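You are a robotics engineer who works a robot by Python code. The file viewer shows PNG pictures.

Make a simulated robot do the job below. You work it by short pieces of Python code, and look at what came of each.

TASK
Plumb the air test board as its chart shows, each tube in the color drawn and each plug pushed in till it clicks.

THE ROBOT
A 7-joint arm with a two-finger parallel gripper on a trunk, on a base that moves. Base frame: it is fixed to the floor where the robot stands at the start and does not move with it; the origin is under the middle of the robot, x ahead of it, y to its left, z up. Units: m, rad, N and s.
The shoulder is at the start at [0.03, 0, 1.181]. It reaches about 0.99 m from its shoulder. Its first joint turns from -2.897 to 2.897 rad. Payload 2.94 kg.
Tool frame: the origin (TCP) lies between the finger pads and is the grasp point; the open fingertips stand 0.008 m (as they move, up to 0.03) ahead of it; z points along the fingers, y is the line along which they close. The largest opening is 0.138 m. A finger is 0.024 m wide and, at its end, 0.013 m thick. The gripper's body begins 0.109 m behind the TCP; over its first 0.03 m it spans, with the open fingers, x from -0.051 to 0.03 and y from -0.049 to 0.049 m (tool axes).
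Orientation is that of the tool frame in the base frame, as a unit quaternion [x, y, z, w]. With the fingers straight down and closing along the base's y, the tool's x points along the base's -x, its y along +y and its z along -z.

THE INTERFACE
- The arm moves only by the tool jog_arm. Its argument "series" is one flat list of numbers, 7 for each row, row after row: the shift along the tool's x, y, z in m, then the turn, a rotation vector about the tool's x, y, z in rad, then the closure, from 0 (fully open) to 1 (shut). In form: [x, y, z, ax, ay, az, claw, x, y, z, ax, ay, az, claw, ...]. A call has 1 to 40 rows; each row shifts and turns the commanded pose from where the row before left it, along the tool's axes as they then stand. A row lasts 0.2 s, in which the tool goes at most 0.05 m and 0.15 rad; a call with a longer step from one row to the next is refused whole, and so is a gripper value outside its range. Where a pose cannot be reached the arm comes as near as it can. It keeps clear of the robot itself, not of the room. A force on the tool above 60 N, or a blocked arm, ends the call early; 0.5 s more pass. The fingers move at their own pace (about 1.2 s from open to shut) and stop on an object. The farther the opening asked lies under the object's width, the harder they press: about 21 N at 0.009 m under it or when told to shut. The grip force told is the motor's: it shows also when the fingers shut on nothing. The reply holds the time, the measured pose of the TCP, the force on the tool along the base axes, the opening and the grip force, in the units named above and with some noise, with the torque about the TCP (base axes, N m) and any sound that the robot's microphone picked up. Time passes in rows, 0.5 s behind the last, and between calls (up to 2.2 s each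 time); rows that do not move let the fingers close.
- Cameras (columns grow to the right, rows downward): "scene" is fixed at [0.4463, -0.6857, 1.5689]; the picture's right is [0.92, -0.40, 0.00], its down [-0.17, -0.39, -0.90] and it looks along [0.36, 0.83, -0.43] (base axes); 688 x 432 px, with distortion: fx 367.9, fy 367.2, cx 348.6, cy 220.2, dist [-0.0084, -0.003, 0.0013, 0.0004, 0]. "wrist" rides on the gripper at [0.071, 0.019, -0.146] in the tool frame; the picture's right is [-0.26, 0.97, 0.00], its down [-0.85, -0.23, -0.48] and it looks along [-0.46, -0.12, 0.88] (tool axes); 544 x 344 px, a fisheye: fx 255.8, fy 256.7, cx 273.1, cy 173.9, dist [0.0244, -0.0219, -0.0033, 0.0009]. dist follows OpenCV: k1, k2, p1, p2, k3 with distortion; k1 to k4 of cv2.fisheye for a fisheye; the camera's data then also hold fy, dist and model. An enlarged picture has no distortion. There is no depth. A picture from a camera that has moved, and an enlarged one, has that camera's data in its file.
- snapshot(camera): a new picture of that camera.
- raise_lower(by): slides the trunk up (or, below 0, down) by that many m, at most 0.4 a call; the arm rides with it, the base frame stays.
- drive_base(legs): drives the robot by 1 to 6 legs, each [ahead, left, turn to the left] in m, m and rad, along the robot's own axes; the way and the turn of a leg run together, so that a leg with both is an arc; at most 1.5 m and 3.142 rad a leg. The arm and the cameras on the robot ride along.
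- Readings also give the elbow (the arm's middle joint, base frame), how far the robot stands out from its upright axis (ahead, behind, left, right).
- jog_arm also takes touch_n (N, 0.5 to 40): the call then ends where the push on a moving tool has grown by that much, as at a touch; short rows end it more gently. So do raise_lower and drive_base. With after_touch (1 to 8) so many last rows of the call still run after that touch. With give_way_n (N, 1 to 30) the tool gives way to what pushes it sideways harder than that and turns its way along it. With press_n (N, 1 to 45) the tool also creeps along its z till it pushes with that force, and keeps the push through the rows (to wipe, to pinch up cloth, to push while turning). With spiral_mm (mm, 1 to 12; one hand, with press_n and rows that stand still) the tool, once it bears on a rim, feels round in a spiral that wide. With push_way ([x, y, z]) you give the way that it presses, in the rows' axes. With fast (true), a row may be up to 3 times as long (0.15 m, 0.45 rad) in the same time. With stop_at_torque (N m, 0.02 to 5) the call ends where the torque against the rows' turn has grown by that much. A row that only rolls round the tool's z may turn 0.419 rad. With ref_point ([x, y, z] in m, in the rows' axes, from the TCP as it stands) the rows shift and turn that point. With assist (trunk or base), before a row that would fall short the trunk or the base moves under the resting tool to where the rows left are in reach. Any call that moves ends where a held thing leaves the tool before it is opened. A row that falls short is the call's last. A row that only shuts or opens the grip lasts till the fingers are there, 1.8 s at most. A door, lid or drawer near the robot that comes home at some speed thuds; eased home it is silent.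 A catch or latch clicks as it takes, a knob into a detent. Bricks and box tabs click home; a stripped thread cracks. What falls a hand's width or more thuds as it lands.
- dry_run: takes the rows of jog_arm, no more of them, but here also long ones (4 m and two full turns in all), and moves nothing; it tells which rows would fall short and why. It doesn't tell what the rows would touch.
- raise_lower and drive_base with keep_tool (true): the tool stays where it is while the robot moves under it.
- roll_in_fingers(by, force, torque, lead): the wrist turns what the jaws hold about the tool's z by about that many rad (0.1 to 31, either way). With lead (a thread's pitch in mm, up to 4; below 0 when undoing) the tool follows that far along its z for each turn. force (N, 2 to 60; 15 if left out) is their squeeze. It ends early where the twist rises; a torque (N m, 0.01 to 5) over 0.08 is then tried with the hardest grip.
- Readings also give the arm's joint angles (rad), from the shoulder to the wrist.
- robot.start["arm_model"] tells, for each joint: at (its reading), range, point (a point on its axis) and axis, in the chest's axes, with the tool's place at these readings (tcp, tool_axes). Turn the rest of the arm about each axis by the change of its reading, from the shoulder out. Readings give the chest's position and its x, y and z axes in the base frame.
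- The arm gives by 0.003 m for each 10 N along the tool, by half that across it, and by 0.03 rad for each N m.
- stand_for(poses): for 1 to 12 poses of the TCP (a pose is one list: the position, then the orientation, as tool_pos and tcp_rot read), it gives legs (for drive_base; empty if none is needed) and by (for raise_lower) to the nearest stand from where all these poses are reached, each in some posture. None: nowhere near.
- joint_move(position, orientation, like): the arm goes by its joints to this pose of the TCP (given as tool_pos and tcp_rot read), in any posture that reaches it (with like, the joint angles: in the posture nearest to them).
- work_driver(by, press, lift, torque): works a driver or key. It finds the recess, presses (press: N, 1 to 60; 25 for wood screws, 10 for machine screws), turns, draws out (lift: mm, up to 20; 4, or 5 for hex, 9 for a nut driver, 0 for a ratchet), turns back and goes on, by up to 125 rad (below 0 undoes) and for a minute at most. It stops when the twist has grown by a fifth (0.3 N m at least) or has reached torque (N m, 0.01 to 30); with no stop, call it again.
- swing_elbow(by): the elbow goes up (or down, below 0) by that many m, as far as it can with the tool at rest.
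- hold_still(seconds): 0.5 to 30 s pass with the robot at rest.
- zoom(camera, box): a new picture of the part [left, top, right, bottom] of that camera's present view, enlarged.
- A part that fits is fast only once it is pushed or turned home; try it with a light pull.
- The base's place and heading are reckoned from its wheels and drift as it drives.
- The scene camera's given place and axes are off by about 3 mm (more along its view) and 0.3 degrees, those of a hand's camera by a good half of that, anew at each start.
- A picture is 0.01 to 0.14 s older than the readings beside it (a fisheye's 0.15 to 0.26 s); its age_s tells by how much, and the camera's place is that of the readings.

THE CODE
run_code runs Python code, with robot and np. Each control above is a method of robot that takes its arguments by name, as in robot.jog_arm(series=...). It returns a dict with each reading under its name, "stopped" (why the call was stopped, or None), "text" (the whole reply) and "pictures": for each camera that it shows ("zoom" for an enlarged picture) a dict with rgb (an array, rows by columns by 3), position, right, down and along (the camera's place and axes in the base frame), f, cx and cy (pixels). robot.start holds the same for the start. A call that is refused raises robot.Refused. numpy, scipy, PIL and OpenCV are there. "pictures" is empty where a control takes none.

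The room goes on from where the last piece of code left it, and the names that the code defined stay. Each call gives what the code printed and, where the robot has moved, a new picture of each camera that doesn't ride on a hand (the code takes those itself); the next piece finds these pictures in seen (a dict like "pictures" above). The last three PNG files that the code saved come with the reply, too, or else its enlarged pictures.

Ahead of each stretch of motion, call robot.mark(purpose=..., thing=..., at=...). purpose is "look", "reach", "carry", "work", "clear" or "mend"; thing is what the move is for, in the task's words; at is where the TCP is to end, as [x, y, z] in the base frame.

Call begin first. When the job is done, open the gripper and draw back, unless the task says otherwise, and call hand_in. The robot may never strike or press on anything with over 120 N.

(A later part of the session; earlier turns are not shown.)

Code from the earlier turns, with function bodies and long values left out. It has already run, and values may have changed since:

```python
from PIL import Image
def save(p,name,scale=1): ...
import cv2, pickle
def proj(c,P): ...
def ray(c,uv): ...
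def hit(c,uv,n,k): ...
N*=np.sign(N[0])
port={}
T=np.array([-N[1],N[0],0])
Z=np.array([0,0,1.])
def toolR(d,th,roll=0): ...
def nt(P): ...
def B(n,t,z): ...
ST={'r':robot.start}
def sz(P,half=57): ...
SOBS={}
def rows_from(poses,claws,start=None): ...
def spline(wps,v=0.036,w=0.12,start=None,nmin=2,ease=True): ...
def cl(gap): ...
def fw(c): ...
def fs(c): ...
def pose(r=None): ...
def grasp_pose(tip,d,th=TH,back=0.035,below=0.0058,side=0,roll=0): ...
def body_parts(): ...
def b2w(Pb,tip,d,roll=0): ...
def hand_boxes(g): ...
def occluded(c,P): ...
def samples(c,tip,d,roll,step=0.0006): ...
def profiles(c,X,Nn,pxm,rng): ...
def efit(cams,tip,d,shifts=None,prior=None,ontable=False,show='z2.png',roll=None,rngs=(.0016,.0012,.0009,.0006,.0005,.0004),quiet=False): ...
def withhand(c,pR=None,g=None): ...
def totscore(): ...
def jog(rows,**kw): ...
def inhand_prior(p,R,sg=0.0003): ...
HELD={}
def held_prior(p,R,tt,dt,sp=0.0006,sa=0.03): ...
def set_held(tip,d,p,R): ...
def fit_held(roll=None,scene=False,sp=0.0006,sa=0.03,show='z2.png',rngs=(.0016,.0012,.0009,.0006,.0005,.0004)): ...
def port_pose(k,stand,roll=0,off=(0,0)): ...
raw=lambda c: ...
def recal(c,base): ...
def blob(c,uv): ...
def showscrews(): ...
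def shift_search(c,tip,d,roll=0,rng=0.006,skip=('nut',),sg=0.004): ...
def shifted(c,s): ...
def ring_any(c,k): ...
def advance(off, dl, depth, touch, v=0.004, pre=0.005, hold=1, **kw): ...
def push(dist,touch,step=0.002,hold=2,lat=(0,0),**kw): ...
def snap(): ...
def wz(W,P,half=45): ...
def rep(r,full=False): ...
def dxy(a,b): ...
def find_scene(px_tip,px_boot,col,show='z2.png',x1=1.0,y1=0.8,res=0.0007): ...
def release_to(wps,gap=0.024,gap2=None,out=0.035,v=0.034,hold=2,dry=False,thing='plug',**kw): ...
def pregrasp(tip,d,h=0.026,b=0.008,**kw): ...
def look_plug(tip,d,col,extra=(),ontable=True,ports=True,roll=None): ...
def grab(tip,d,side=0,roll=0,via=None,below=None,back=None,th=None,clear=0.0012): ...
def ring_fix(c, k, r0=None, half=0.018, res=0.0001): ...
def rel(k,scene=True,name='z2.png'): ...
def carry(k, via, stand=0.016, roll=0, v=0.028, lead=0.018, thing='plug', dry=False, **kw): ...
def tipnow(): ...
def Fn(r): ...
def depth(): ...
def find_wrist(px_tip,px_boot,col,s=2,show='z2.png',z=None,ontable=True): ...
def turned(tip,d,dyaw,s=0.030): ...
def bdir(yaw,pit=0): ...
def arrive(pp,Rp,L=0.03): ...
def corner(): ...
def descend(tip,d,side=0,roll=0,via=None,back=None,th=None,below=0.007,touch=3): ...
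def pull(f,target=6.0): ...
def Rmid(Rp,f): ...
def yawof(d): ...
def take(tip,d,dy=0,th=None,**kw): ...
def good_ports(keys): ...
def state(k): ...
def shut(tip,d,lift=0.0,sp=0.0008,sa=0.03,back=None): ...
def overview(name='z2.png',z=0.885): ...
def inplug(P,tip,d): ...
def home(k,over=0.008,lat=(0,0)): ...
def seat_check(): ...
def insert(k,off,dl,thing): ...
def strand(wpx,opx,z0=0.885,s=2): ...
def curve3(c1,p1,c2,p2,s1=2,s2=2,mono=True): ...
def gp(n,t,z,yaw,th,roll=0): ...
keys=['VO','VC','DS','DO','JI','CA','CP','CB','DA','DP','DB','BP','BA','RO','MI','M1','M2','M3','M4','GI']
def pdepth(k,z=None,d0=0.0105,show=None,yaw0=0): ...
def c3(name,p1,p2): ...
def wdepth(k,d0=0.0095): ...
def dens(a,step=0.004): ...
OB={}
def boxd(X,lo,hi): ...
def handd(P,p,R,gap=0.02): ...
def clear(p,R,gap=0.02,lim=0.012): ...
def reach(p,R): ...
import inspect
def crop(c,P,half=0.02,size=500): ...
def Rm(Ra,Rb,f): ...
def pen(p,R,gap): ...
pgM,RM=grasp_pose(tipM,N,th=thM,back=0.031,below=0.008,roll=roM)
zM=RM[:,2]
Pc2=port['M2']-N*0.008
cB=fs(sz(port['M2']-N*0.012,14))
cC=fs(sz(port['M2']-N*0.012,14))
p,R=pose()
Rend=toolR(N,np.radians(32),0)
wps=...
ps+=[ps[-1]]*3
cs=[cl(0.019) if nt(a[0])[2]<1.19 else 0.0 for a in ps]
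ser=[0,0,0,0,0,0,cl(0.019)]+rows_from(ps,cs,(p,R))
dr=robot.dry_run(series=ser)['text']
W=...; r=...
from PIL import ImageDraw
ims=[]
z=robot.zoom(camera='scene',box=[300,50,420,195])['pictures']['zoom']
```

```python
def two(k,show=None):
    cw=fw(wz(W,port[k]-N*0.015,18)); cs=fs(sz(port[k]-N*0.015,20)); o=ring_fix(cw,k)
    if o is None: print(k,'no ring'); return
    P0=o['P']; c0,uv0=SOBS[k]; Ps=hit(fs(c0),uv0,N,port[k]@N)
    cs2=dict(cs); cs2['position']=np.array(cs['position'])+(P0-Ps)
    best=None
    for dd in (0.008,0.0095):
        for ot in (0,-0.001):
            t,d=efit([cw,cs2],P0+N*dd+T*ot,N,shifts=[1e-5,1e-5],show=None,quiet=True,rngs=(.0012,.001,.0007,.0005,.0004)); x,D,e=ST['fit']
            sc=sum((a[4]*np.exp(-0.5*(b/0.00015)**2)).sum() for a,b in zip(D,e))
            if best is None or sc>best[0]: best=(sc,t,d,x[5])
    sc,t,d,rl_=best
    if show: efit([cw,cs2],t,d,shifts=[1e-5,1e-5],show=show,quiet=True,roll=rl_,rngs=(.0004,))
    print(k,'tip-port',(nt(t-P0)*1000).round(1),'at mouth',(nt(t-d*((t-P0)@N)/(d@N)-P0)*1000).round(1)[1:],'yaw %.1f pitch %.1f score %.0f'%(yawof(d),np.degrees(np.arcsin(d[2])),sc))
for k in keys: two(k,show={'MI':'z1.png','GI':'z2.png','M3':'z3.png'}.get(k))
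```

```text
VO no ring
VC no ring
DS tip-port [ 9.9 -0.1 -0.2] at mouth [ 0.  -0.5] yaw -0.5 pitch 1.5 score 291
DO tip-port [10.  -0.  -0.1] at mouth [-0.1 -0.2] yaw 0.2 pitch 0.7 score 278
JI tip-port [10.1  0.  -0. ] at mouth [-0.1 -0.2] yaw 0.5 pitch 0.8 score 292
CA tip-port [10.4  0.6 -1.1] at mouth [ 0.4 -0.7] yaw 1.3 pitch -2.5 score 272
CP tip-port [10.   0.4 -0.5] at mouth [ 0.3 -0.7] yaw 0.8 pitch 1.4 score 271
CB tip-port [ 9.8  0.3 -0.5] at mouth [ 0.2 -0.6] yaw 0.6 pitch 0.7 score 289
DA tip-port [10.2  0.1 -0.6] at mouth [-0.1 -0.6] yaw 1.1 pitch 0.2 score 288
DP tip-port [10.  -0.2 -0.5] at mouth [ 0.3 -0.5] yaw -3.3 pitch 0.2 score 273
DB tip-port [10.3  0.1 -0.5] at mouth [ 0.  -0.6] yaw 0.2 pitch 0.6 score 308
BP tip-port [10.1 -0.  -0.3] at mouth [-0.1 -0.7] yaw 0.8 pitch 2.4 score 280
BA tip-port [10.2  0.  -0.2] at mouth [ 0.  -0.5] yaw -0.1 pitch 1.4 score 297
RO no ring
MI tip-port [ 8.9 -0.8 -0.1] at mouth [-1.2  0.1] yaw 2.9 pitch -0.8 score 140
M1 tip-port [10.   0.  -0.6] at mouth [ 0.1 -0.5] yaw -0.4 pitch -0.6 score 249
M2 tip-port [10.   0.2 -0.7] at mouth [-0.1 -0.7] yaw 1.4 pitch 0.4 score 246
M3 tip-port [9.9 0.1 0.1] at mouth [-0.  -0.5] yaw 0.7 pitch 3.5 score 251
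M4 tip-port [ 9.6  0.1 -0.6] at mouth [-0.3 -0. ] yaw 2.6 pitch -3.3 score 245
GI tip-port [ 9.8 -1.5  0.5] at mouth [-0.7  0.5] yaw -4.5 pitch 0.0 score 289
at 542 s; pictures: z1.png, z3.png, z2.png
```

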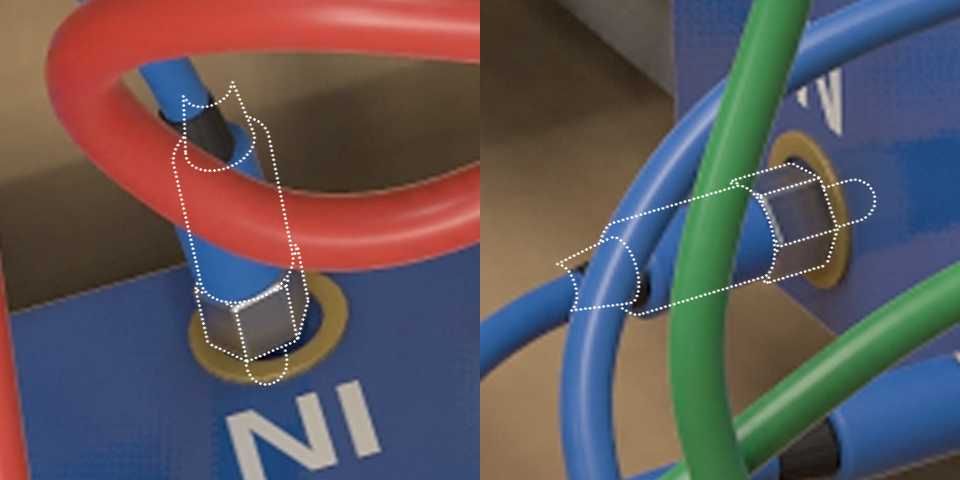

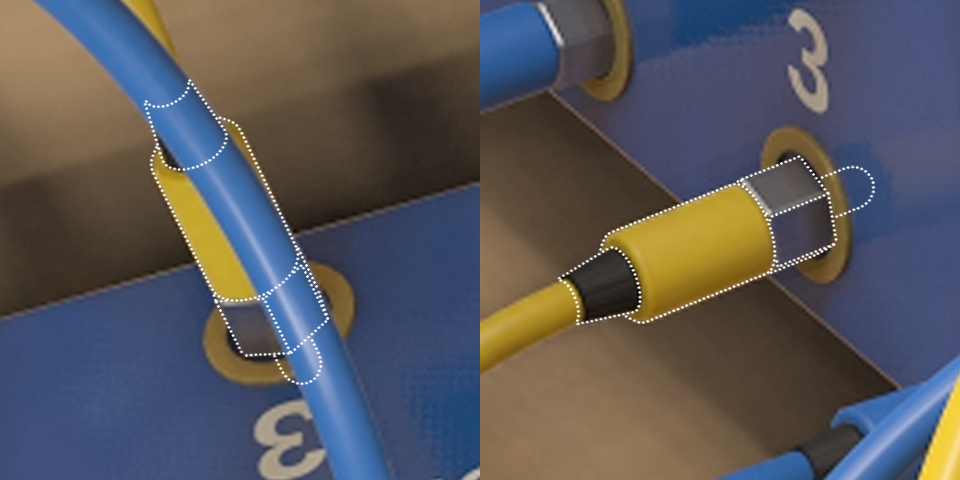

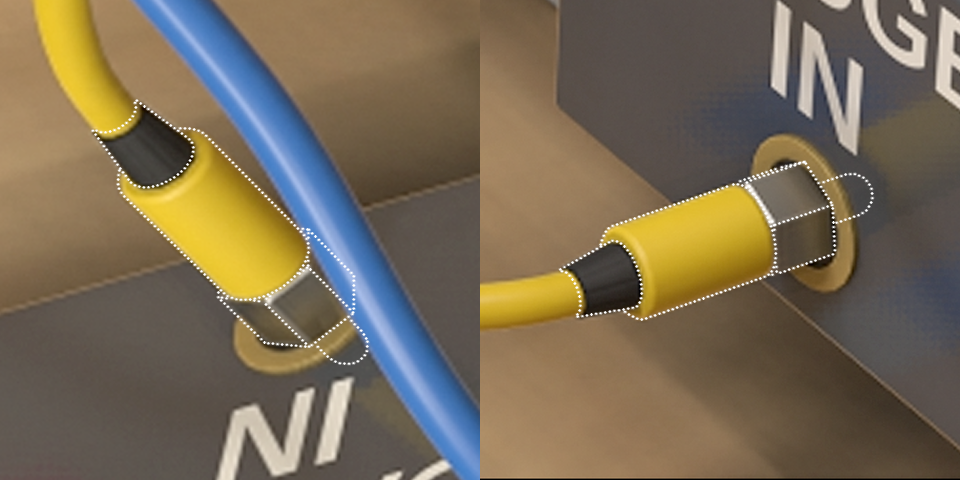

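```python
def two2(k,starts,show=None):
    cw=fw(wz(W,port[k]-N*0.018,18)); cs=fs(sz(port[k]-N*0.018,20)); o=ring_fix(cw,k)
    P0=o['P']; c0,uv0=SOBS[k]; Ps=hit(fs(c0),uv0,N,port[k]@N)
    cs2=dict(cs); cs2['position']=np.array(cs['position'])+(P0-Ps)
    out=[]
    for yw,pt,dd in starts:
        d0=bdir(yw,pt); t,d=efit([cw,cs2],P0+N*0.006+d0*(dd-0.006),d0,shifts=[1e-5,1e-5],show=None,quiet=True,rngs=(.0012,.001,.0007,.0005,.0004)); x,D,e=ST['fit']
        sc=sum((a[4]*np.exp(-0.5*(b/0.00015)**2)).sum() for a,b in zip(D,e)); out.append((sc,t,d,x[5]))
        print((yw,pt,dd),'tip-port',(nt(t-P0)*1000).round(1),'at mouth',(nt(t-d*((t-P0)@N)/(d@N)-P0)*1000).round(1)[1:],'yaw %.1f pitch %.1f score %.0f'%(yawof(d),np.degrees(np.arcsin(d[2])),sc))
    sc,t,d,rl_=max(out,key=lambda a:a[0])
    if show: efit([cw,cs2],t,d,shifts=[1e-5,1e-5],show=show,quiet=True,roll=rl_,rngs=(.0004,))
    return t,d,rl_,P0
tMI,dMI,rMI,PMI=two2('MI',[(y,p_,dd) for y in (7,11) for p_ in (-3,2) for dd in (0.0075,0.009)],show='z1.png')
save(sz(port['MI']-N*0.03,30),'z2.png',1.4); save(wz(W,B(0.80,0.30,0.95),110),'z3.png',1.8)
```

```text
(7, -3, 0.0075) tip-port [ 8.   0.6 -0.5] at mouth [-0.7 -0. ] yaw 9.3 pitch -3.1 score 198
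(7, -3, 0.009) tip-port [ 8.3  0.7 -0.5] at mouth [-0.7 -0.1] yaw 9.3 pitch -2.7 score 196
(7, 2, 0.0075) tip-port [ 8.2  0.6 -0.3] at mouth [-0.7  0. ] yaw 9.3 pitch -2.2 score 198
(7, 2, 0.009) tip-port [ 8.2  0.7 -0.3] at mouth [-0.7  0. ] yaw 9.4 pitch -2.3 score 198
(11, -3, 0.0075) tip-port [ 8.2  0.7 -0.4] at mouth [-0.7 -0. ] yaw 9.4 pitch -2.6 score 202
(11, -3, 0.009) tip-port [ 8.6  0.6 -0.5] at mouth [-0.8 -0.1] yaw 9.1 pitch -2.5 score 186
(11, 2, 0.0075) tip-port [8.8 0.9 0.4] at mouth [-0.6  0. ] yaw 9.9 pitch 2.3 score 170
(11, 2, 0.009) tip-port [8.8 0.9 0.2] at mouth [-0.6 -0.1] yaw 9.8 pitch 1.7 score 172
at 542 s; pictures: z1.png, z2.png, z3.png
```

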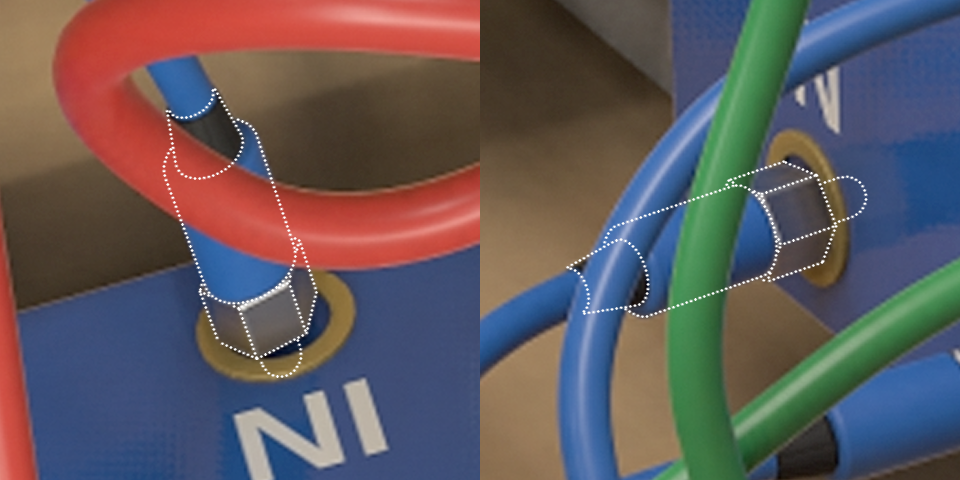

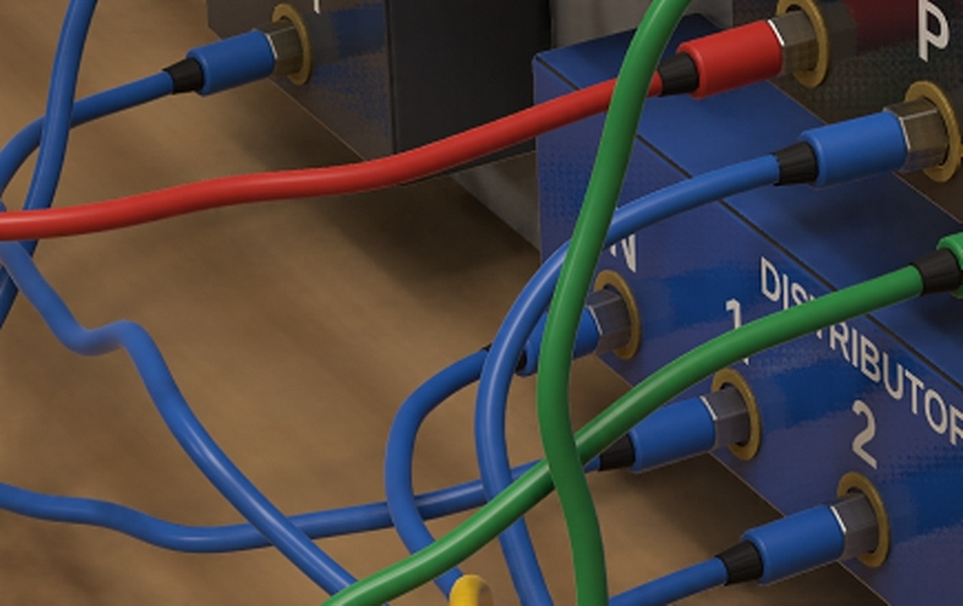

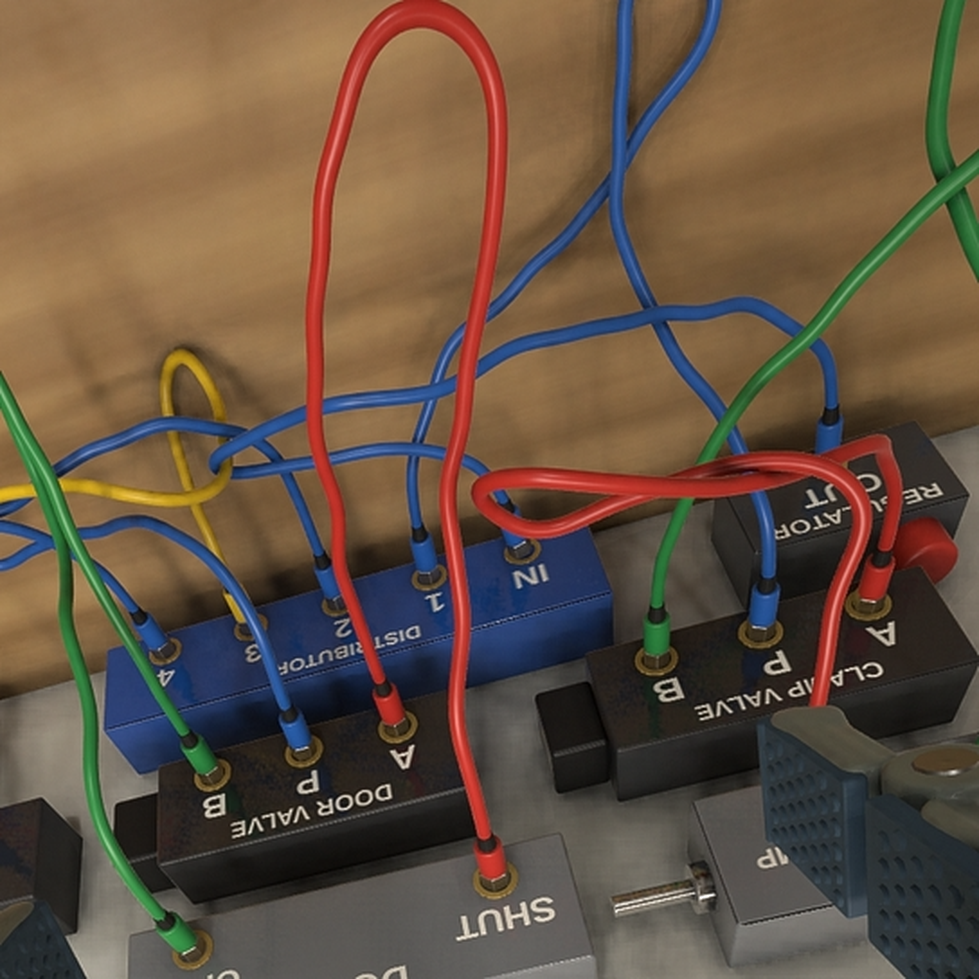

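```python
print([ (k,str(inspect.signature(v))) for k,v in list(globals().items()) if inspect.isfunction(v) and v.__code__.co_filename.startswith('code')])
ZW=wz(W,B(0.76,0.35,0.98),125); ZS=sz(B(0.76,0.36,1.02),82); cW=fw(ZW); cS=fs(ZS)
def ov(c,z,name,k=1.6):
    im=cv2.resize(np.asarray(z['rgb']).astype(np.uint8),None,fx=k,fy=k,interpolation=cv2.INTER_CUBIC)
    for kk,(P,u) in OB.items():
        for q in proj(c,P[::2]):
            if abs(q).max()<5000: cv2.circle(im,(int(q[0]*k+.5),int(q[1]*k+.5)),1,(255,255,255),-1)
    Image.fromarray(im).save(name); print(im.shape)
ov(cW,ZW,'z1.png',2.0); ov(cS,ZS,'z2.png',1.6)
```

```text
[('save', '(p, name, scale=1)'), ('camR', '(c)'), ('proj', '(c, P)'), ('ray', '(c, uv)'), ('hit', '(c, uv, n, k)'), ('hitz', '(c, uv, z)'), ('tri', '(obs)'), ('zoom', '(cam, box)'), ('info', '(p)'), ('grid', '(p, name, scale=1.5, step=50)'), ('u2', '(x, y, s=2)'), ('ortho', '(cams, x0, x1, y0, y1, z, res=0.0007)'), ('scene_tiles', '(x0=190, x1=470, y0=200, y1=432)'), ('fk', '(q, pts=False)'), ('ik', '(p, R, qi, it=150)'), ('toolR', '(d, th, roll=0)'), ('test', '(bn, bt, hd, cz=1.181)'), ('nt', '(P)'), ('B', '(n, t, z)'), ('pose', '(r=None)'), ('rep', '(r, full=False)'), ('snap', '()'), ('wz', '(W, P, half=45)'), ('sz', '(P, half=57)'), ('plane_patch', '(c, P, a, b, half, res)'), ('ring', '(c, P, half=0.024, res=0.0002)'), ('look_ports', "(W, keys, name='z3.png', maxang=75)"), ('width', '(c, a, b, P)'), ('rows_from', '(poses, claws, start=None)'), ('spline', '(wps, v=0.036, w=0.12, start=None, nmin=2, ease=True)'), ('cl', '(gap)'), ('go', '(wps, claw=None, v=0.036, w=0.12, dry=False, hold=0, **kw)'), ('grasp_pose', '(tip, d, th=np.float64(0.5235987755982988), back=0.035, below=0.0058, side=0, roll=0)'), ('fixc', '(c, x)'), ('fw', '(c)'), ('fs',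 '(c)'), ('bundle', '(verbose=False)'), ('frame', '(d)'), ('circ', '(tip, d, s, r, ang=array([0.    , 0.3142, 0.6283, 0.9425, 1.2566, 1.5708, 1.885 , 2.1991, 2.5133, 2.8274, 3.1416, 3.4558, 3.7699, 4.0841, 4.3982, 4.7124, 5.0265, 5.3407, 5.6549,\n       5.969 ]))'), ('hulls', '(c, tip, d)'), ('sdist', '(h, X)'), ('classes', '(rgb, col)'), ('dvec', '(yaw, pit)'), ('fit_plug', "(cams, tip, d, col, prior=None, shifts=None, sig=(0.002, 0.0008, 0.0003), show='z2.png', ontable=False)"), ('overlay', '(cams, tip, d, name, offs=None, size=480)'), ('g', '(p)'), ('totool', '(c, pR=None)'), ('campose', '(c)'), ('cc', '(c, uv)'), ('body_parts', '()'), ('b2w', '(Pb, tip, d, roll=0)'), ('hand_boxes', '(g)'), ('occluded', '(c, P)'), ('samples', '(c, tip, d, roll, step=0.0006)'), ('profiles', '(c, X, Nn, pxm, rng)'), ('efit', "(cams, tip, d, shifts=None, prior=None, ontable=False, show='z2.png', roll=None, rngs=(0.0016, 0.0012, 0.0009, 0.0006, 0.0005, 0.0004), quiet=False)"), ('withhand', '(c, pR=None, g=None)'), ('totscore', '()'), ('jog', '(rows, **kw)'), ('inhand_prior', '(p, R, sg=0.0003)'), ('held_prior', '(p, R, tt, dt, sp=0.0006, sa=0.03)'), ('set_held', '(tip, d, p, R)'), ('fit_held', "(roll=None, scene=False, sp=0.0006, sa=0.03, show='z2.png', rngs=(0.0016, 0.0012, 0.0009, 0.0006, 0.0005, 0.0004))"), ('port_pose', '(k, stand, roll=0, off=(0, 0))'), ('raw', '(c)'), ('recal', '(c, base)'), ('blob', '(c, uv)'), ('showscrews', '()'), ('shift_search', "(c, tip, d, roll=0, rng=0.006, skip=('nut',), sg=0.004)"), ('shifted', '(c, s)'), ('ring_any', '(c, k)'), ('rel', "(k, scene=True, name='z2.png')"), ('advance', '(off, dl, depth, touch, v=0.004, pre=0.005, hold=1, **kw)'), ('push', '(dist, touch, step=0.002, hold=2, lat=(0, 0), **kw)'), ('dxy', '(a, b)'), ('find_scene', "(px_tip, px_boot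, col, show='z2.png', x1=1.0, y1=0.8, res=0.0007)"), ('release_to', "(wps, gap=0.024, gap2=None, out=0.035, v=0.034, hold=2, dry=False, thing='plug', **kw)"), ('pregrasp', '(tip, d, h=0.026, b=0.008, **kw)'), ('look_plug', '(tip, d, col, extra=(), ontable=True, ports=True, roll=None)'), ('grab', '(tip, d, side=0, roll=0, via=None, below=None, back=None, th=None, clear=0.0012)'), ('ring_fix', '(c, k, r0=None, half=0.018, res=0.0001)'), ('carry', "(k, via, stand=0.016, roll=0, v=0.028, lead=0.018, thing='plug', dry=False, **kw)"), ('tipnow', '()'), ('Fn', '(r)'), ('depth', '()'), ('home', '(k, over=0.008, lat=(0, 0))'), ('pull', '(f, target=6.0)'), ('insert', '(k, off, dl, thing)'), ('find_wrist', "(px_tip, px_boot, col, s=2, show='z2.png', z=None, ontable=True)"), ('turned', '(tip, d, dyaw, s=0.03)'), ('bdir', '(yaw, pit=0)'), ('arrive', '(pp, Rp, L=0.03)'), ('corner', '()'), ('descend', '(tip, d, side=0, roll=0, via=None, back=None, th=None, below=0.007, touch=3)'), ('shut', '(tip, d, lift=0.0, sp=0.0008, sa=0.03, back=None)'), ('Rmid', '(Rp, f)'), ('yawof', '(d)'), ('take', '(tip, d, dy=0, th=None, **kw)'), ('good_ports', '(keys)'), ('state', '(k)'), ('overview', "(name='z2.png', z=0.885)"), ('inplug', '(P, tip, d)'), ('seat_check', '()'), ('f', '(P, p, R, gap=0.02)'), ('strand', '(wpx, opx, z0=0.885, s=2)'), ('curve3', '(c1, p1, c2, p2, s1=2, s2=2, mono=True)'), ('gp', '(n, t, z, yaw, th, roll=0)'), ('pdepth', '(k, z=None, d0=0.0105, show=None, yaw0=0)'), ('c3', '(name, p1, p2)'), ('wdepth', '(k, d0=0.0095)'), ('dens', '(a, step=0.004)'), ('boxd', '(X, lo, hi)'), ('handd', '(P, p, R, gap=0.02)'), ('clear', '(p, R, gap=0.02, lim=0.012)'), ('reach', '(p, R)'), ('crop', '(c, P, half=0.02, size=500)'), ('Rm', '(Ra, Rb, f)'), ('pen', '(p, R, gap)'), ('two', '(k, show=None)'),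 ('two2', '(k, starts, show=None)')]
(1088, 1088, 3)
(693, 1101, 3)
at 542 s; pictures: z1.png, z2.png
```

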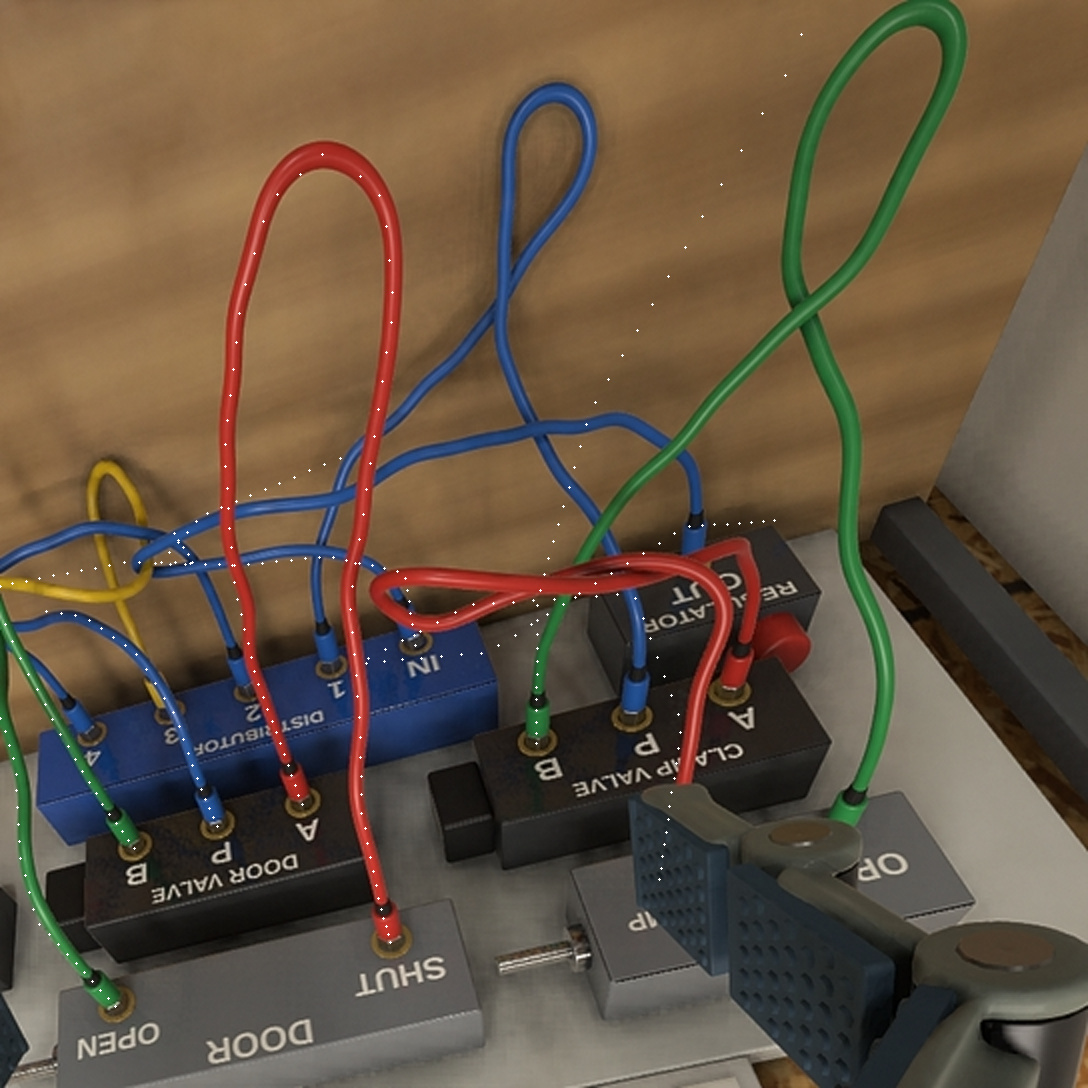

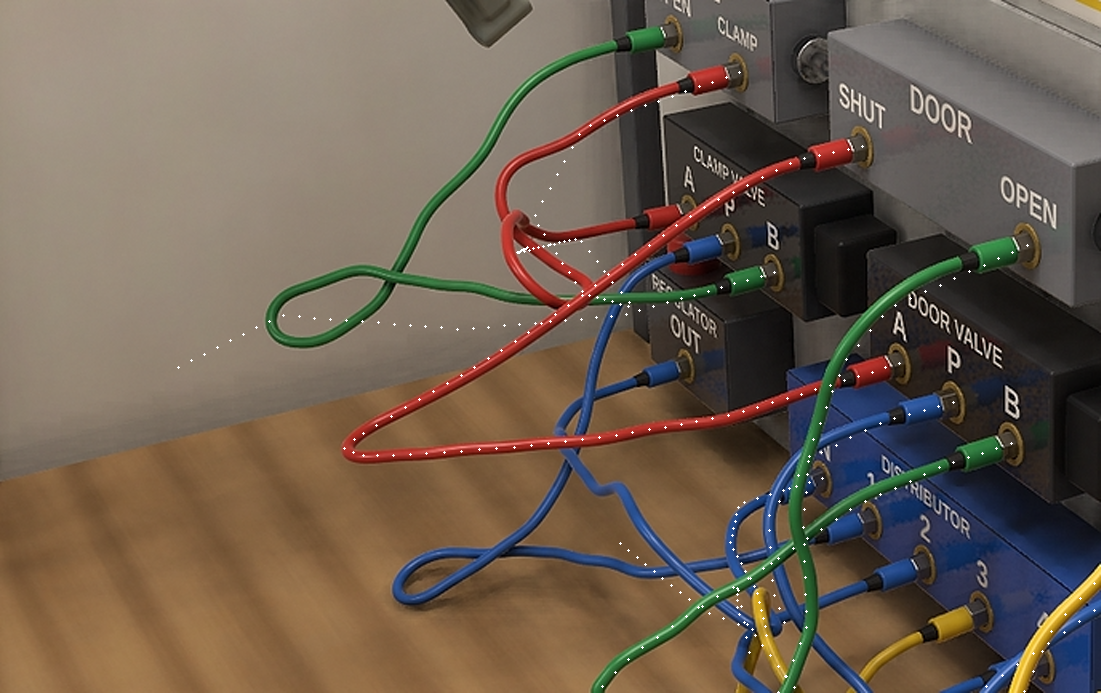

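```python
def dtw3(pw,psn,kw=2.0,ks=1.6,n=120):
    def rs(a):
        a=np.array(a,float); s=np.r_[0,np.cumsum(np.linalg.norm(np.diff(a,axis=0),axis=1))]; u=np.linspace(0,s[-1],n); return np.c_[np.interp(u,s,a[:,0]),np.interp(u,s,a[:,1])]
    a=rs(pw)/kw; b=rs(psn)/ks
    ra=np.array([np.ravel(ray(cW,u)) for u in a]); rb=np.array([np.ravel(ray(cS,u)) for u in b]); ra/=np.linalg.norm(ra,axis=1)[:,None]; rb/=np.linalg.norm(rb,axis=1)[:,None]
    oa=np.array(cW['position']); ob=np.array(cS['position']); w0=oa-ob
    bb=ra@rb.T; dd=(ra@w0)[:,None]; ee=(rb@w0)[None,:]; den=1-bb**2; sa=(bb*ee-dd)/den; sb=(ee-bb*dd)/den
    PA=oa+ra[:,None]*sa[...,None]; PB=ob+rb[None]*sb[...,None]; E=np.linalg.norm(PA-PB,axis=2); Cc=E+0.0007
    D=np.full((n,n),1e9); D[0,0]=Cc[0,0]; bk={}
    for i in range(n):
        for j in range(n):
            if i or j:
                o=[(D[i-a_,j-b_]+Cc[i,j]*w_,(i-a_,j-b_)) for a_,b_,w_ in ((1,1,1.41),(1,0,1),(0,1,1)) if i>=a_ and j>=b_]; D[i,j],bk[i,j]=min(o)
    q=(n-1,n-1); path=[q]
    while q!=(0,0): q=bk[q]; path.append(q)
    path=path[::-1]; P=np.array([(PA[q]+PB[q])/2 for q in path]); e=np.array([E[q] for q in path])
    from scipy.ndimage import gaussian_filter1d
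    P=gaussian_filter1d(P,2,axis=0,mode='nearest'); s=np.r_[0,np.cumsum(np.linalg.norm(np.diff(P,axis=0),axis=1))]; u=np.arange(0,s[-1],0.004)
    return np.c_[[np.interp(u,s,P[:,i]) for i in range(3)]].T,u,e
tr={'R2':([(688,780),(700,700),(722,630),(715,585),(680,563),(630,560),(580,570),(530,592),(470,617),(425,623),(390,610),(378,592),(400,578),(450,580),(530,585),(600,582),(660,573),(715,552),(742,546),(750,600),(742,650),(730,690)],
          [(670,92),(630,105),(570,137),(520,160),(502,190),(505,215),(525,243),(560,265),(588,283),(585,297),(560,304),(535,292),(513,265),(507,235),(515,216),(524,222),(535,232),(570,233),(635,222),(688,212)]),
 'CB':([(537,742),(538,695),(548,635),(580,560),(615,505),(675,450),(720,395),(800,315),(860,260),(900,190),(945,100),(958,40),(935,10)],[(772,275),(720,290),(660,297),(590,300),(520,297),(470,287),(400,278),(360,270),(310,285),(275,305),(272,330)]),
 'CP':([(632,716),(638,665),(635,610),(605,535),(570,480),(530,420),(505,360),(502,300),(508,180),(520,115),(555,92)],[(728,243),(675,257),(645,270),(620,305),(600,350),(585,420),(560,480),(530,525),(490,555),(440,590),(405,600)]),
 'M1':([(329,665),(322,620),(316,575),(330,515),(350,460),(400,408),(450,360),(495,310),(530,250),(580,185),(590,130),(560,92)],[(868,520),(815,537),(760,555),(700,570),(640,572),(590,560),(520,550),(440,553),(405,572),(400,597)]),
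 'A':([(415,640),(398,590),(375,565),(330,551),(280,553),(220,565),(160,572),(138,566),(160,545),(220,518),(270,503),(340,497),(400,462),(450,447),(540,430),(615,420),(660,438),(690,465),(697,510),(692,555)],
      [(820,480),(770,497),(740,515),(732,550),(745,580),(770,610),(778,630),(750,618),(700,582),(655,545),(620,492),(598,490),(575,465),(562,430),(575,405),(635,382),(683,368)])}
NEW={}
for k,(a,b) in tr.items():
    P,u,e=dtw3(a,b); NEW[k]=(P,u); Q=np.array([nt(x) for x in P]); idx=np.linspace(0,len(Q)-1,12).astype(int)
    print(k,'len %.2f err mean %.1f max %.1f'%(u[-1],e.mean()*1000,e.max()*1000),' '.join('(%.2f,%.3f,%.3f)'%tuple(Q[i]) for i in idx))
```

```text
Traceback (most recent call last):
  File "code183", line 29, in <module>
    P,u,e=dtw3(a,b); NEW[k]=(P,u); Q=np.array([nt(x) for x in P]); idx=np.linspace(0,len(Q)-1,12).astype(int)
          ~~~~^^^^^
  File "code183", line 7, in dtw3
    bb=ra@rb.T; dd=(ra@w0)[:,None]; ee=(rb@w0)[None,:]; den=1-bb**2; sa=(bb*ee-dd)/den; sb=(ee-bb*dd)/den
                    ~~^~~
ValueError: matmul: Input operand 1 has a mismatch in its core dimension 0, with gufunc signature (n?,k),(k,m?)->(n?,m?) (size 3 is different from 6)
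at 542 s; pictures: none, as the robot has not moved
```

```python
src=inspect.getsource(dtw3).replace("np.ravel(ray(cW,u))","np.ravel(ray(cW,u)[1])").replace("np.ravel(ray(cS,u))","np.ravel(ray(cS,u)[1])")
exec(src)
NEW={}
for k,(a,b) in tr.items():
    P,u,e=dtw3(a,b); NEW[k]=(P,u); Q=np.array([nt(x) for x in P]); idx=np.linspace(0,len(Q)-1,12).astype(int)
    print(k,'len %.2f err mean %.1f max %.1f'%(u[-1],e.mean()*1000,e.max()*1000),' '.join('(%.2f,%.3f,%.3f)'%tuple(Q[i]) for i in idx))
```

```text
R2 len 0.54 err mean 1.0 max 15.6 (0.85,0.413,1.129) (0.80,0.409,1.125) (0.76,0.414,1.105) (0.75,0.376,1.084) (0.76,0.332,1.080) (0.74,0.296,1.085) (0.73,0.328,1.107) (0.75,0.371,1.099) (0.76,0.413,1.083) (0.79,0.449,1.057) (0.83,0.468,1.043) (0.88,0.473,1.039)
CB len 0.29 err mean 0.6 max 1.6 (0.89,0.369,1.037) (0.86,0.370,1.035) (0.84,0.371,1.037) (0.81,0.374,1.040) (0.79,0.382,1.042) (0.76,0.394,1.045) (0.75,0.412,1.045) (0.72,0.430,1.048) (0.71,0.451,1.048) (0.69,0.470,1.047) (0.67,0.485,1.038) (0.65,0.489,1.021)
CP len 0.30 err mean 0.6 max 3.1 (0.89,0.421,1.038) (0.86,0.421,1.037) (0.84,0.419,1.032) (0.82,0.415,1.013) (0.80,0.410,0.994) (0.79,0.402,0.969) (0.78,0.392,0.949) (0.76,0.384,0.930) (0.74,0.384,0.915) (0.72,0.388,0.900) (0.69,0.395,0.887) (0.68,0.414,0.876)
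M1 len 0.30 err mean 0.6 max 1.8 (0.89,0.265,0.934) (0.86,0.267,0.933) (0.83,0.270,0.930) (0.81,0.280,0.924) (0.79,0.293,0.920) (0.77,0.313,0.917) (0.76,0.337,0.915) (0.75,0.363,0.909) (0.74,0.383,0.905) (0.72,0.404,0.900) (0.70,0.425,0.891) (0.68,0.421,0.879)
A len 0.61 err mean 0.5 max 4.2 (0.89,0.321,0.932) (0.84,0.308,0.933) (0.81,0.259,0.924) (0.80,0.211,0.928) (0.77,0.188,0.958) (0.76,0.238,0.970) (0.76,0.285,0.972) (0.76,0.340,0.969) (0.78,0.389,0.947) (0.79,0.440,0.938) (0.83,0.479,0.934) (0.88,0.491,0.931)
at 542 s; pictures: none, as the robot has not moved
```

```python
OB.update(NEW)
# the first 6 cm of A is the plug to be gripped
PA,uA=NEW['A']; OB['A']=(PA[uA>0.075],uA[uA>0.075])
tipI=port['MI']+N*0.0082
res=[]
for yw in (0,5):
  for th in (40,46,52,58,64,70):
    for ro in (-45,-35,-25,-15,-8,0,10):
        d_=bdir(yw,0); pg_,R_=grasp_pose(tipI,d_,th=np.radians(th),back=0.031,below=0.008,roll=np.radians(ro))
        cost=0
        for k,(P,u) in OB.items():
            e=handd(P,pg_,R_,0.024); lev=np.maximum(np.minimum(u,u[-1]-u if k in('R2','A') else 9)-0.036,0.03)
            cost+=(np.maximum(0.003-e,0)/lev**2).max()
        res.append((cost,yw,th,ro,clear(pg_,R_,0.024,lim=0.006)))
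res.sort()
for a in res[:22]: print('%.2f'%a[0],a[1:])
```

```text
0.20 (5, 70, -45, 'A -2@376')
0.20 (0, 58, -15, 'DS -4@192')
0.23 (5, 58, -25, 'DS -5@224 A 1@376')
0.32 (0, 64, -25, 'DS 3@-36 A -4@380')
0.37 (5, 58, -35, 'DS 4@-36 A -6@384')
0.40 (0, 70, -35, 'A -7@380 CP 5@-36')
0.43 (0, 58, -8, 'DA 3@-36 DS -15@212')
0.44 (0, 64, -35, 'A -8@380 CP 5@-36')
0.47 (5, 64, -45, 'A -8@384 CP 3@-36')
0.51 (5, 64, -35, 'DA 5@-36 DS -3@264 A -8@376')
0.52 (0, 64, -15, 'DA -6@252 DS -17@260 A 1@360')
0.55 (0, 70, -25, 'DA 1@252 DS -7@264 A -7@372')
0.63 (5, 58, -15, 'DA -3@252 DS -21@216')
0.67 (5, 58, -45, 'CB 6@-36 A -8@392 CP 1@116')
0.72 (0, 58, -25, 'DS 3@-36 CB -3@92')
0.75 (0, 70, -45, 'A -6@388 CP -3@132')
0.76 (5, 70, -35, 'DA -5@252 DS -14@260 A -7@368')
0.80 (5, 52, -15, 'DS -8@168 R2 -7@160 CB 4@-36')
0.88 (0, 64, -8, 'DA -18@252 DS -31@256 A 2@40')
0.88 (0, 58, -35, 'CB -3@100 A -2@396 CP 3@-36')
0.95 (5, 52, -25, 'DS -4@196 R2 -3@132 CB 0@80')
1.01 (0, 58, 0, 'DA -6@252 DS -30@204 R2 1@220')
at 542 s; pictures: none, as the robot has not moved
```

```python
thI=np.radians(58); roI=np.radians(-17)
tipI=PMI+N*0.0082; pgI,RI=grasp_pose(tipI,N,th=thI,back=0.031,below=0.008,roll=roI); zI=RI[:,2]; print(nt(pgI))
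for s in (0,0.02,0.04,0.06,0.08,0.10,0.13,0.16,0.19):
    print(s,nt(pgI-zI*s).round(3),' | '.join(clear(pgI-zI*s+T*o,RI,0.026,lim=0.006) for o in (-0.003,0.005,0.012,0.02,0.03)))
```

```text
[0.8491 0.3264 0.9485]
0 [0.849 0.326 0.948] DS -2@196 | DS 1@204 CB 4@-36 | DS 5@-36 CB -1@88 | CB -5@92 CP 3@-36 | CB -11@100 CP -4@104
0.02 [0.832 0.33  0.959] DS -13@216 | DS -9@220 | DS -4@224 | DS 3@-36 CB 3@-36 | CB -2@160 CP -1@104
0.04 [0.815 0.333 0.969] DS -14@216 | DS -9@220 | DS -4@224 | DS 3@-36 CB 3@-36 | CB -2@160 CP -3@108
0.06 [0.798 0.336 0.979] DS -14@216 | DS -9@220 | DS -4@224 | DS 3@-36 CB 3@-36 | CB -2@160 CP -3@108
0.08 [0.781 0.339 0.989] DS -11@220 | DS -9@220 | DS -4@224 | DS 3@-36 | CP 4@-36
0.1 [0.764 0.342 0.999] DS -5@208 | DS 2@212 | DS 6@-36 |  | 
0.13 [0.739 0.347 1.014] DS -1@212 |  |  |  | 
0.16 [0.713 0.351 1.03 ] DS -1@216 |  |  |  | 
0.19 [0.688 0.356 1.045] DS -1@216 |  |  |  |
at 542 s; pictures: none, as the robot has not moved
```

```python
p,R=pose(); GAP=0.031
wps=[(B(0.672,0.345,1.215),Rm(R,RI,0.55)),(B(0.678,0.378,1.115),RI),(pgI-zI*0.165+T*0.023+Z*0.008,RI),(pgI-zI*0.12+T*0.02,RI)]
ps1=spline(wps,v=0.03,start=(p,R),ease=False)
ps1+=spline([(pgI-zI*0.08+T*0.016,RI),(pgI-zI*0.05+T*0.010,RI),(pgI-zI*0.030+T*0.004,RI)],v=0.018,start=ps1[-1],ease=False); ps1+=[ps1[-1]]
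for i,(p_,R_) in enumerate(ps1): print(i,nt(p_).round(3),clear(p_,R_,GAP if i>5 else 0.138-0.018*i,lim=0.01))
ser=rows_from(ps1,[cl(GAP)]*len(ps1),(p,R))
dr=robot.dry_run(series=ser+rows_from([(pgI,RI),(pgI+N*0.011,RI)],[cl(GAP)]*2,ps1[-1]))['text']; print(dr)
```

```text
0 [0.674 0.284 1.26 ] 
1 [0.672 0.311 1.246] 
2 [0.671 0.333 1.229] 
3 [0.672 0.348 1.21 ] 
4 [0.674 0.361 1.185] 
5 [0.676 0.371 1.156] 
6 [0.678 0.377 1.127] 
7 [0.68  0.378 1.099] 
8 [0.691 0.377 1.071] 
9 [0.705 0.376 1.046] 
10 [0.723 0.372 1.026] 
11 [0.747 0.365 1.009] 
12 [0.76  0.362 1.001] 
13 [0.773 0.357 0.994] DS 0@228
14 [0.786 0.353 0.986] DS -2@228 CP 8@-36
15 [0.799 0.348 0.978] DS -4@224 CB 8@-36
16 [0.811 0.342 0.971] DS -7@224 CB 9@-36 A 9@40
17 [0.824 0.335 0.964] DS -10@220 A 9@40
18 [0.824 0.335 0.964] DS -10@220 A 9@40
every row is in reach
at 542 s; pictures: scene
```

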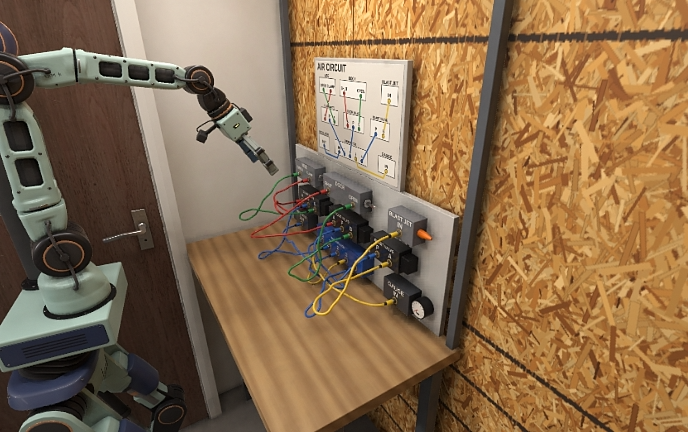

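```python
robot.mark(purpose='mend',thing='blue plug in distributor IN, cocked and 2 mm proud',at=[float(a) for a in ps1[-1][0]])
ST['claw']=cl(GAP); r=rep(robot.jog_arm(series=ser))
W=ST['W']; save(W,'z1.png',2)
p,R=pose(); w=withhand(fw(wz(W,tMI-dMI*.025,45)),(p,R))
ow=ring_fix(w,'MI'); print(None if ow is None else (nt(ow['P']),nt(PMI),ow['n'],ow['r']))
t0=tMI+(ow['P']-PMI if ow is not None else 0)
tip,d=efit([w],t0,dMI,prior=held_prior(p,R,R.T@(t0-p),R.T@dMI,0.001,0.05),shifts=[.00005]); HELD['roll']=ST['fit'][0][5]
save(sz(B(0.78,0.33,1.0),70),'z3.png',1.3)
wdepth('RO')
```

```text
t 546.1 nt [0.8249 0.3351 0.964 ] dr [-1.4  1.5 -1.6] F [-0.9 -0.5 -0.1] gap 0.0312 gf 0.1 q [-0.42  0.74  0.1   1.98 -2.38  0.72  2.4 ] elb [0.44 0.3  1.41]
(array([0.891 , 0.3204, 0.9334]), array([0.891 , 0.3212, 0.9312]), 33, np.float64(0.00877817009901702))
tip nt [0.8994 0.3245 0.9314] yaw -0.6 pitch -0.6 roll 22 low 0.9253 sd [1.  0.2 0.3] [0.6 1. ] sh [-0.  0.] score 45/173
RO depth 9.5 yaw 6.1 pitch -0.0 n 54
at 546 s; pictures: scene, z1.png, z2.png, z3.png
```

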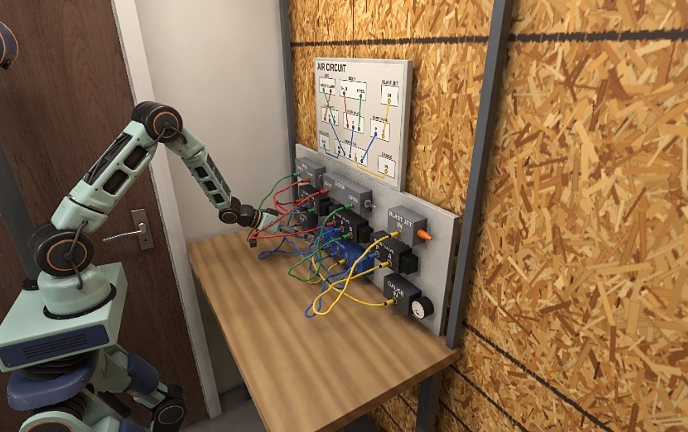

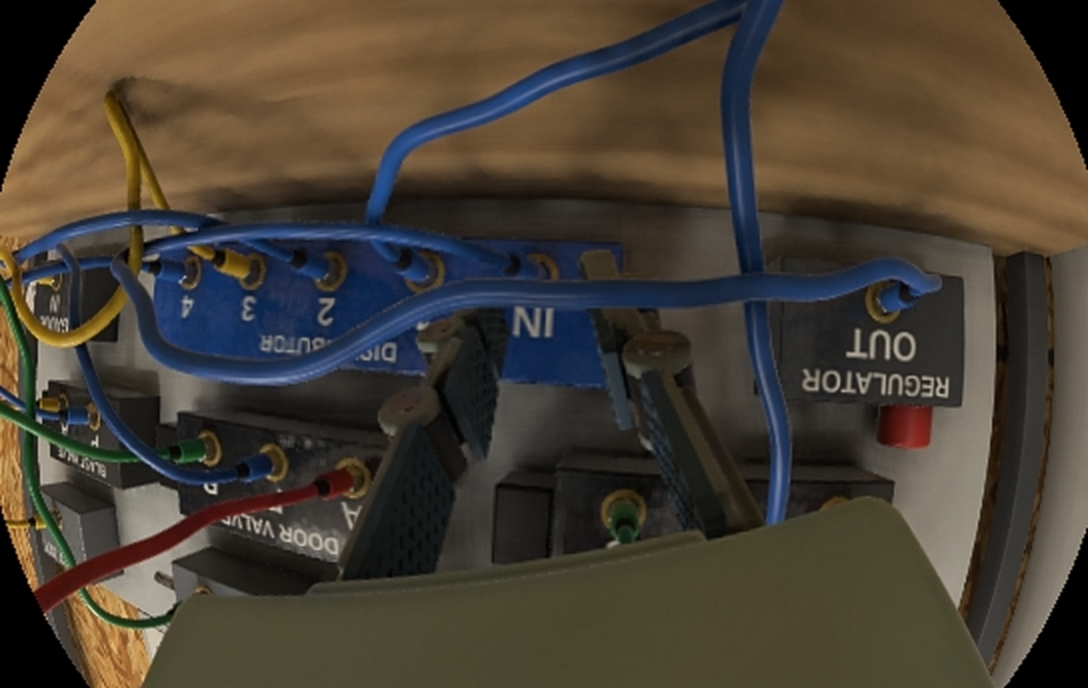

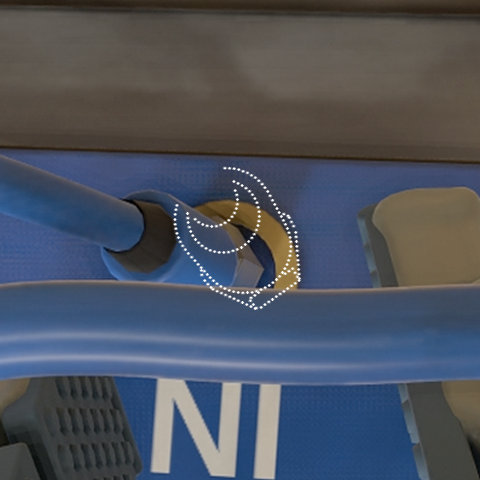

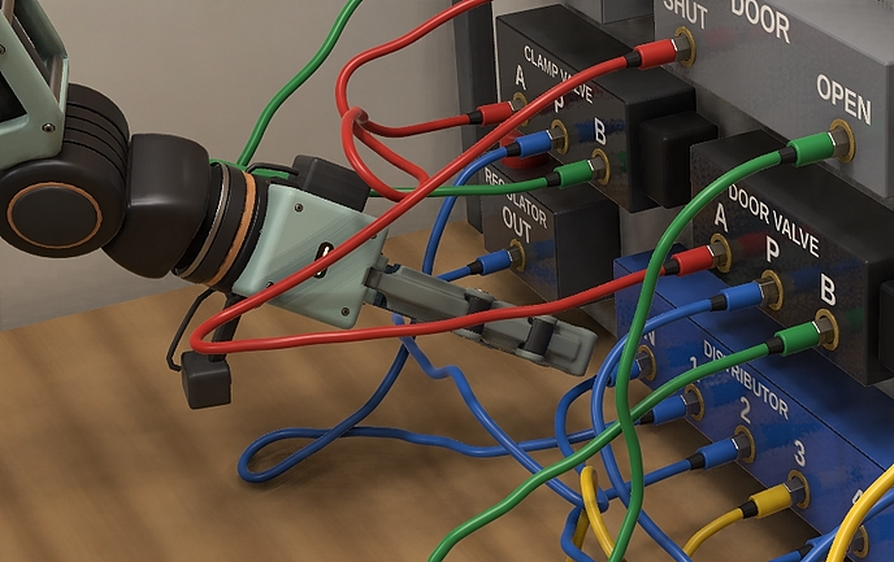

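```python
tMI2,dMI2,rMI2,PMI2=two2('MI',[(y,p_,dd) for y in (9,12) for p_ in (-2,) for dd in (0.0075,0.0085)],show='z1.png')
print('in tool',(R.T@(tMI2-p)*1000).round(1),R.T@dMI2)
tRO,dRO,rRO,PRO=two2('RO',[(y,p_,dd) for y in (1,6) for p_ in (-2,1) for dd in (0.0085,0.010)],show='z2.png')
```

```text
(9, -2, 0.0075) tip-port [ 7.9 -0.  -0.3] at mouth [-1.1  0.1] yaw 7.7 pitch -2.7 score 185
(9, -2, 0.0085) tip-port [ 7.9  0.  -0.3] at mouth [-1.1  0.1] yaw 7.7 pitch -2.7 score 187
(12, -2, 0.0075) tip-port [ 8.1  0.1 -0.2] at mouth [-1.   0.1] yaw 8.1 pitch -2.5 score 180
(12, -2, 0.0085) tip-port [ 8.7  0.3 -0.1] at mouth [-1.   0.2] yaw 8.5 pitch -2.1 score 182
in tool [-10.5  -5.1  80.7] [-0.519   0.1424  0.8428]
(1, -2, 0.0085) tip-port [ 8.8 -1.7 -0.6] at mouth [-1.4 -0.2] yaw -1.8 pitch -2.7 score 100
(1, -2, 0.01) tip-port [ 9.4 -1.1 -0.8] at mouth [-1.4 -0.3] yaw 1.5 pitch -2.8 score 111
(1, 1, 0.0085) tip-port [ 8.7  0.2 -0.3] at mouth [-0.8 -0.2] yaw 6.8 pitch -0.8 score 249
(1, 1, 0.01) tip-port [ 8.8  0.3 -0.3] at mouth [-0.8 -0.2] yaw 6.8 pitch -0.8 score 250
(6, -2, 0.0085) tip-port [ 8.7  0.2 -0.3] at mouth [-0.8 -0.2] yaw 6.8 pitch -0.8 score 250
(6, -2, 0.01) tip-port [ 8.8  0.3 -0.3] at mouth [-0.8 -0.2] yaw 6.8 pitch -0.8 score 249
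(6, 1, 0.0085) tip-port [ 8.7  0.2 -0.3] at mouth [-0.8 -0.2] yaw 6.8 pitch -0.8 score 250
(6, 1, 0.01) tip-port [ 8.8  0.3 -0.3] at mouth [-0.8 -0.2] yaw 6.8 pitch -0.8 score 250
at 546 s; pictures: z1.png, z2.png
```

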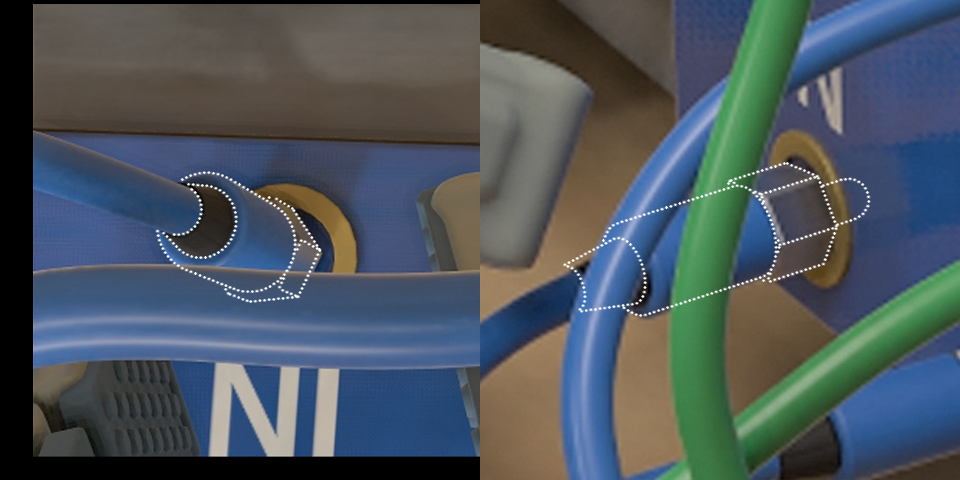

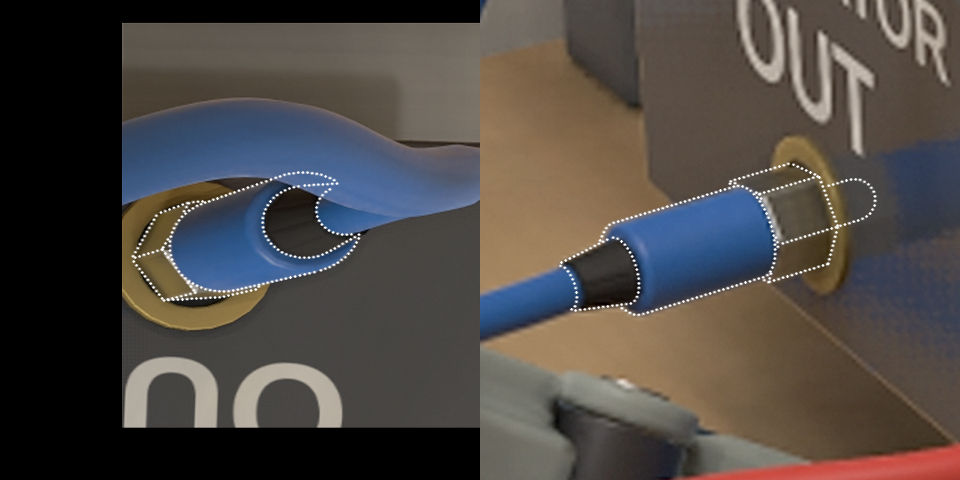

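```python
tip=PMI2+N*0.008-T*0.0004; d=N.copy()
pg,Rg=grasp_pose(tip,d,th=thI,back=0.031,below=0.008,roll=roI)
robot.mark(purpose='mend',thing='blue plug in distributor IN, cocked and 2 mm proud',at=[float(a) for a in pg])
r,e=descend(tip,d,roll=roI,via=[-zI*0.016+T*0.0005],back=0.031,th=thI,below=0.008,touch=4)
p,R=pose(); W=ST['W']; save(W,'z1.png',2); save(wz(W,tip-N*0.025,45),'z2.png',1.3)
ow=ring_fix(fw(wz(W,port['MI']-N*0.018,18)),'MI'); print(None if ow is None else (nt(ow['P']),ow['n'],ow['r'],'in tool',(R.T@(ow['P']+N*0.008-p)*1000).round(1)))
print('map in tool',(R.T@(PMI2+N*0.008-p)*1000).round(1))
save(sz(port['MI']-N*0.03,30),'z3.png',1.2)
```

```text
t 548.0 nt [0.8481 0.3256 0.9514] dr [-0.7  0.2  0.3] F [0.3 0.2 0. ] gap 0.0312 gf 0.0 q [-0.38  0.8   0.09  1.9  -2.42  0.7   2.4 ] elb [0.45 0.3  1.39]
corner z 0.9264 err [ 0.3 -0.1  1.1]
(array([0.891 , 0.3207, 0.9338]), 69, np.float64(0.008914696768750327), 'in tool', array([-11.6,   0.4,  52.8]))
map in tool [-11.2   0.3  53.1]
at 548 s; pictures: scene, z1.png, z2.png, z3.png
```

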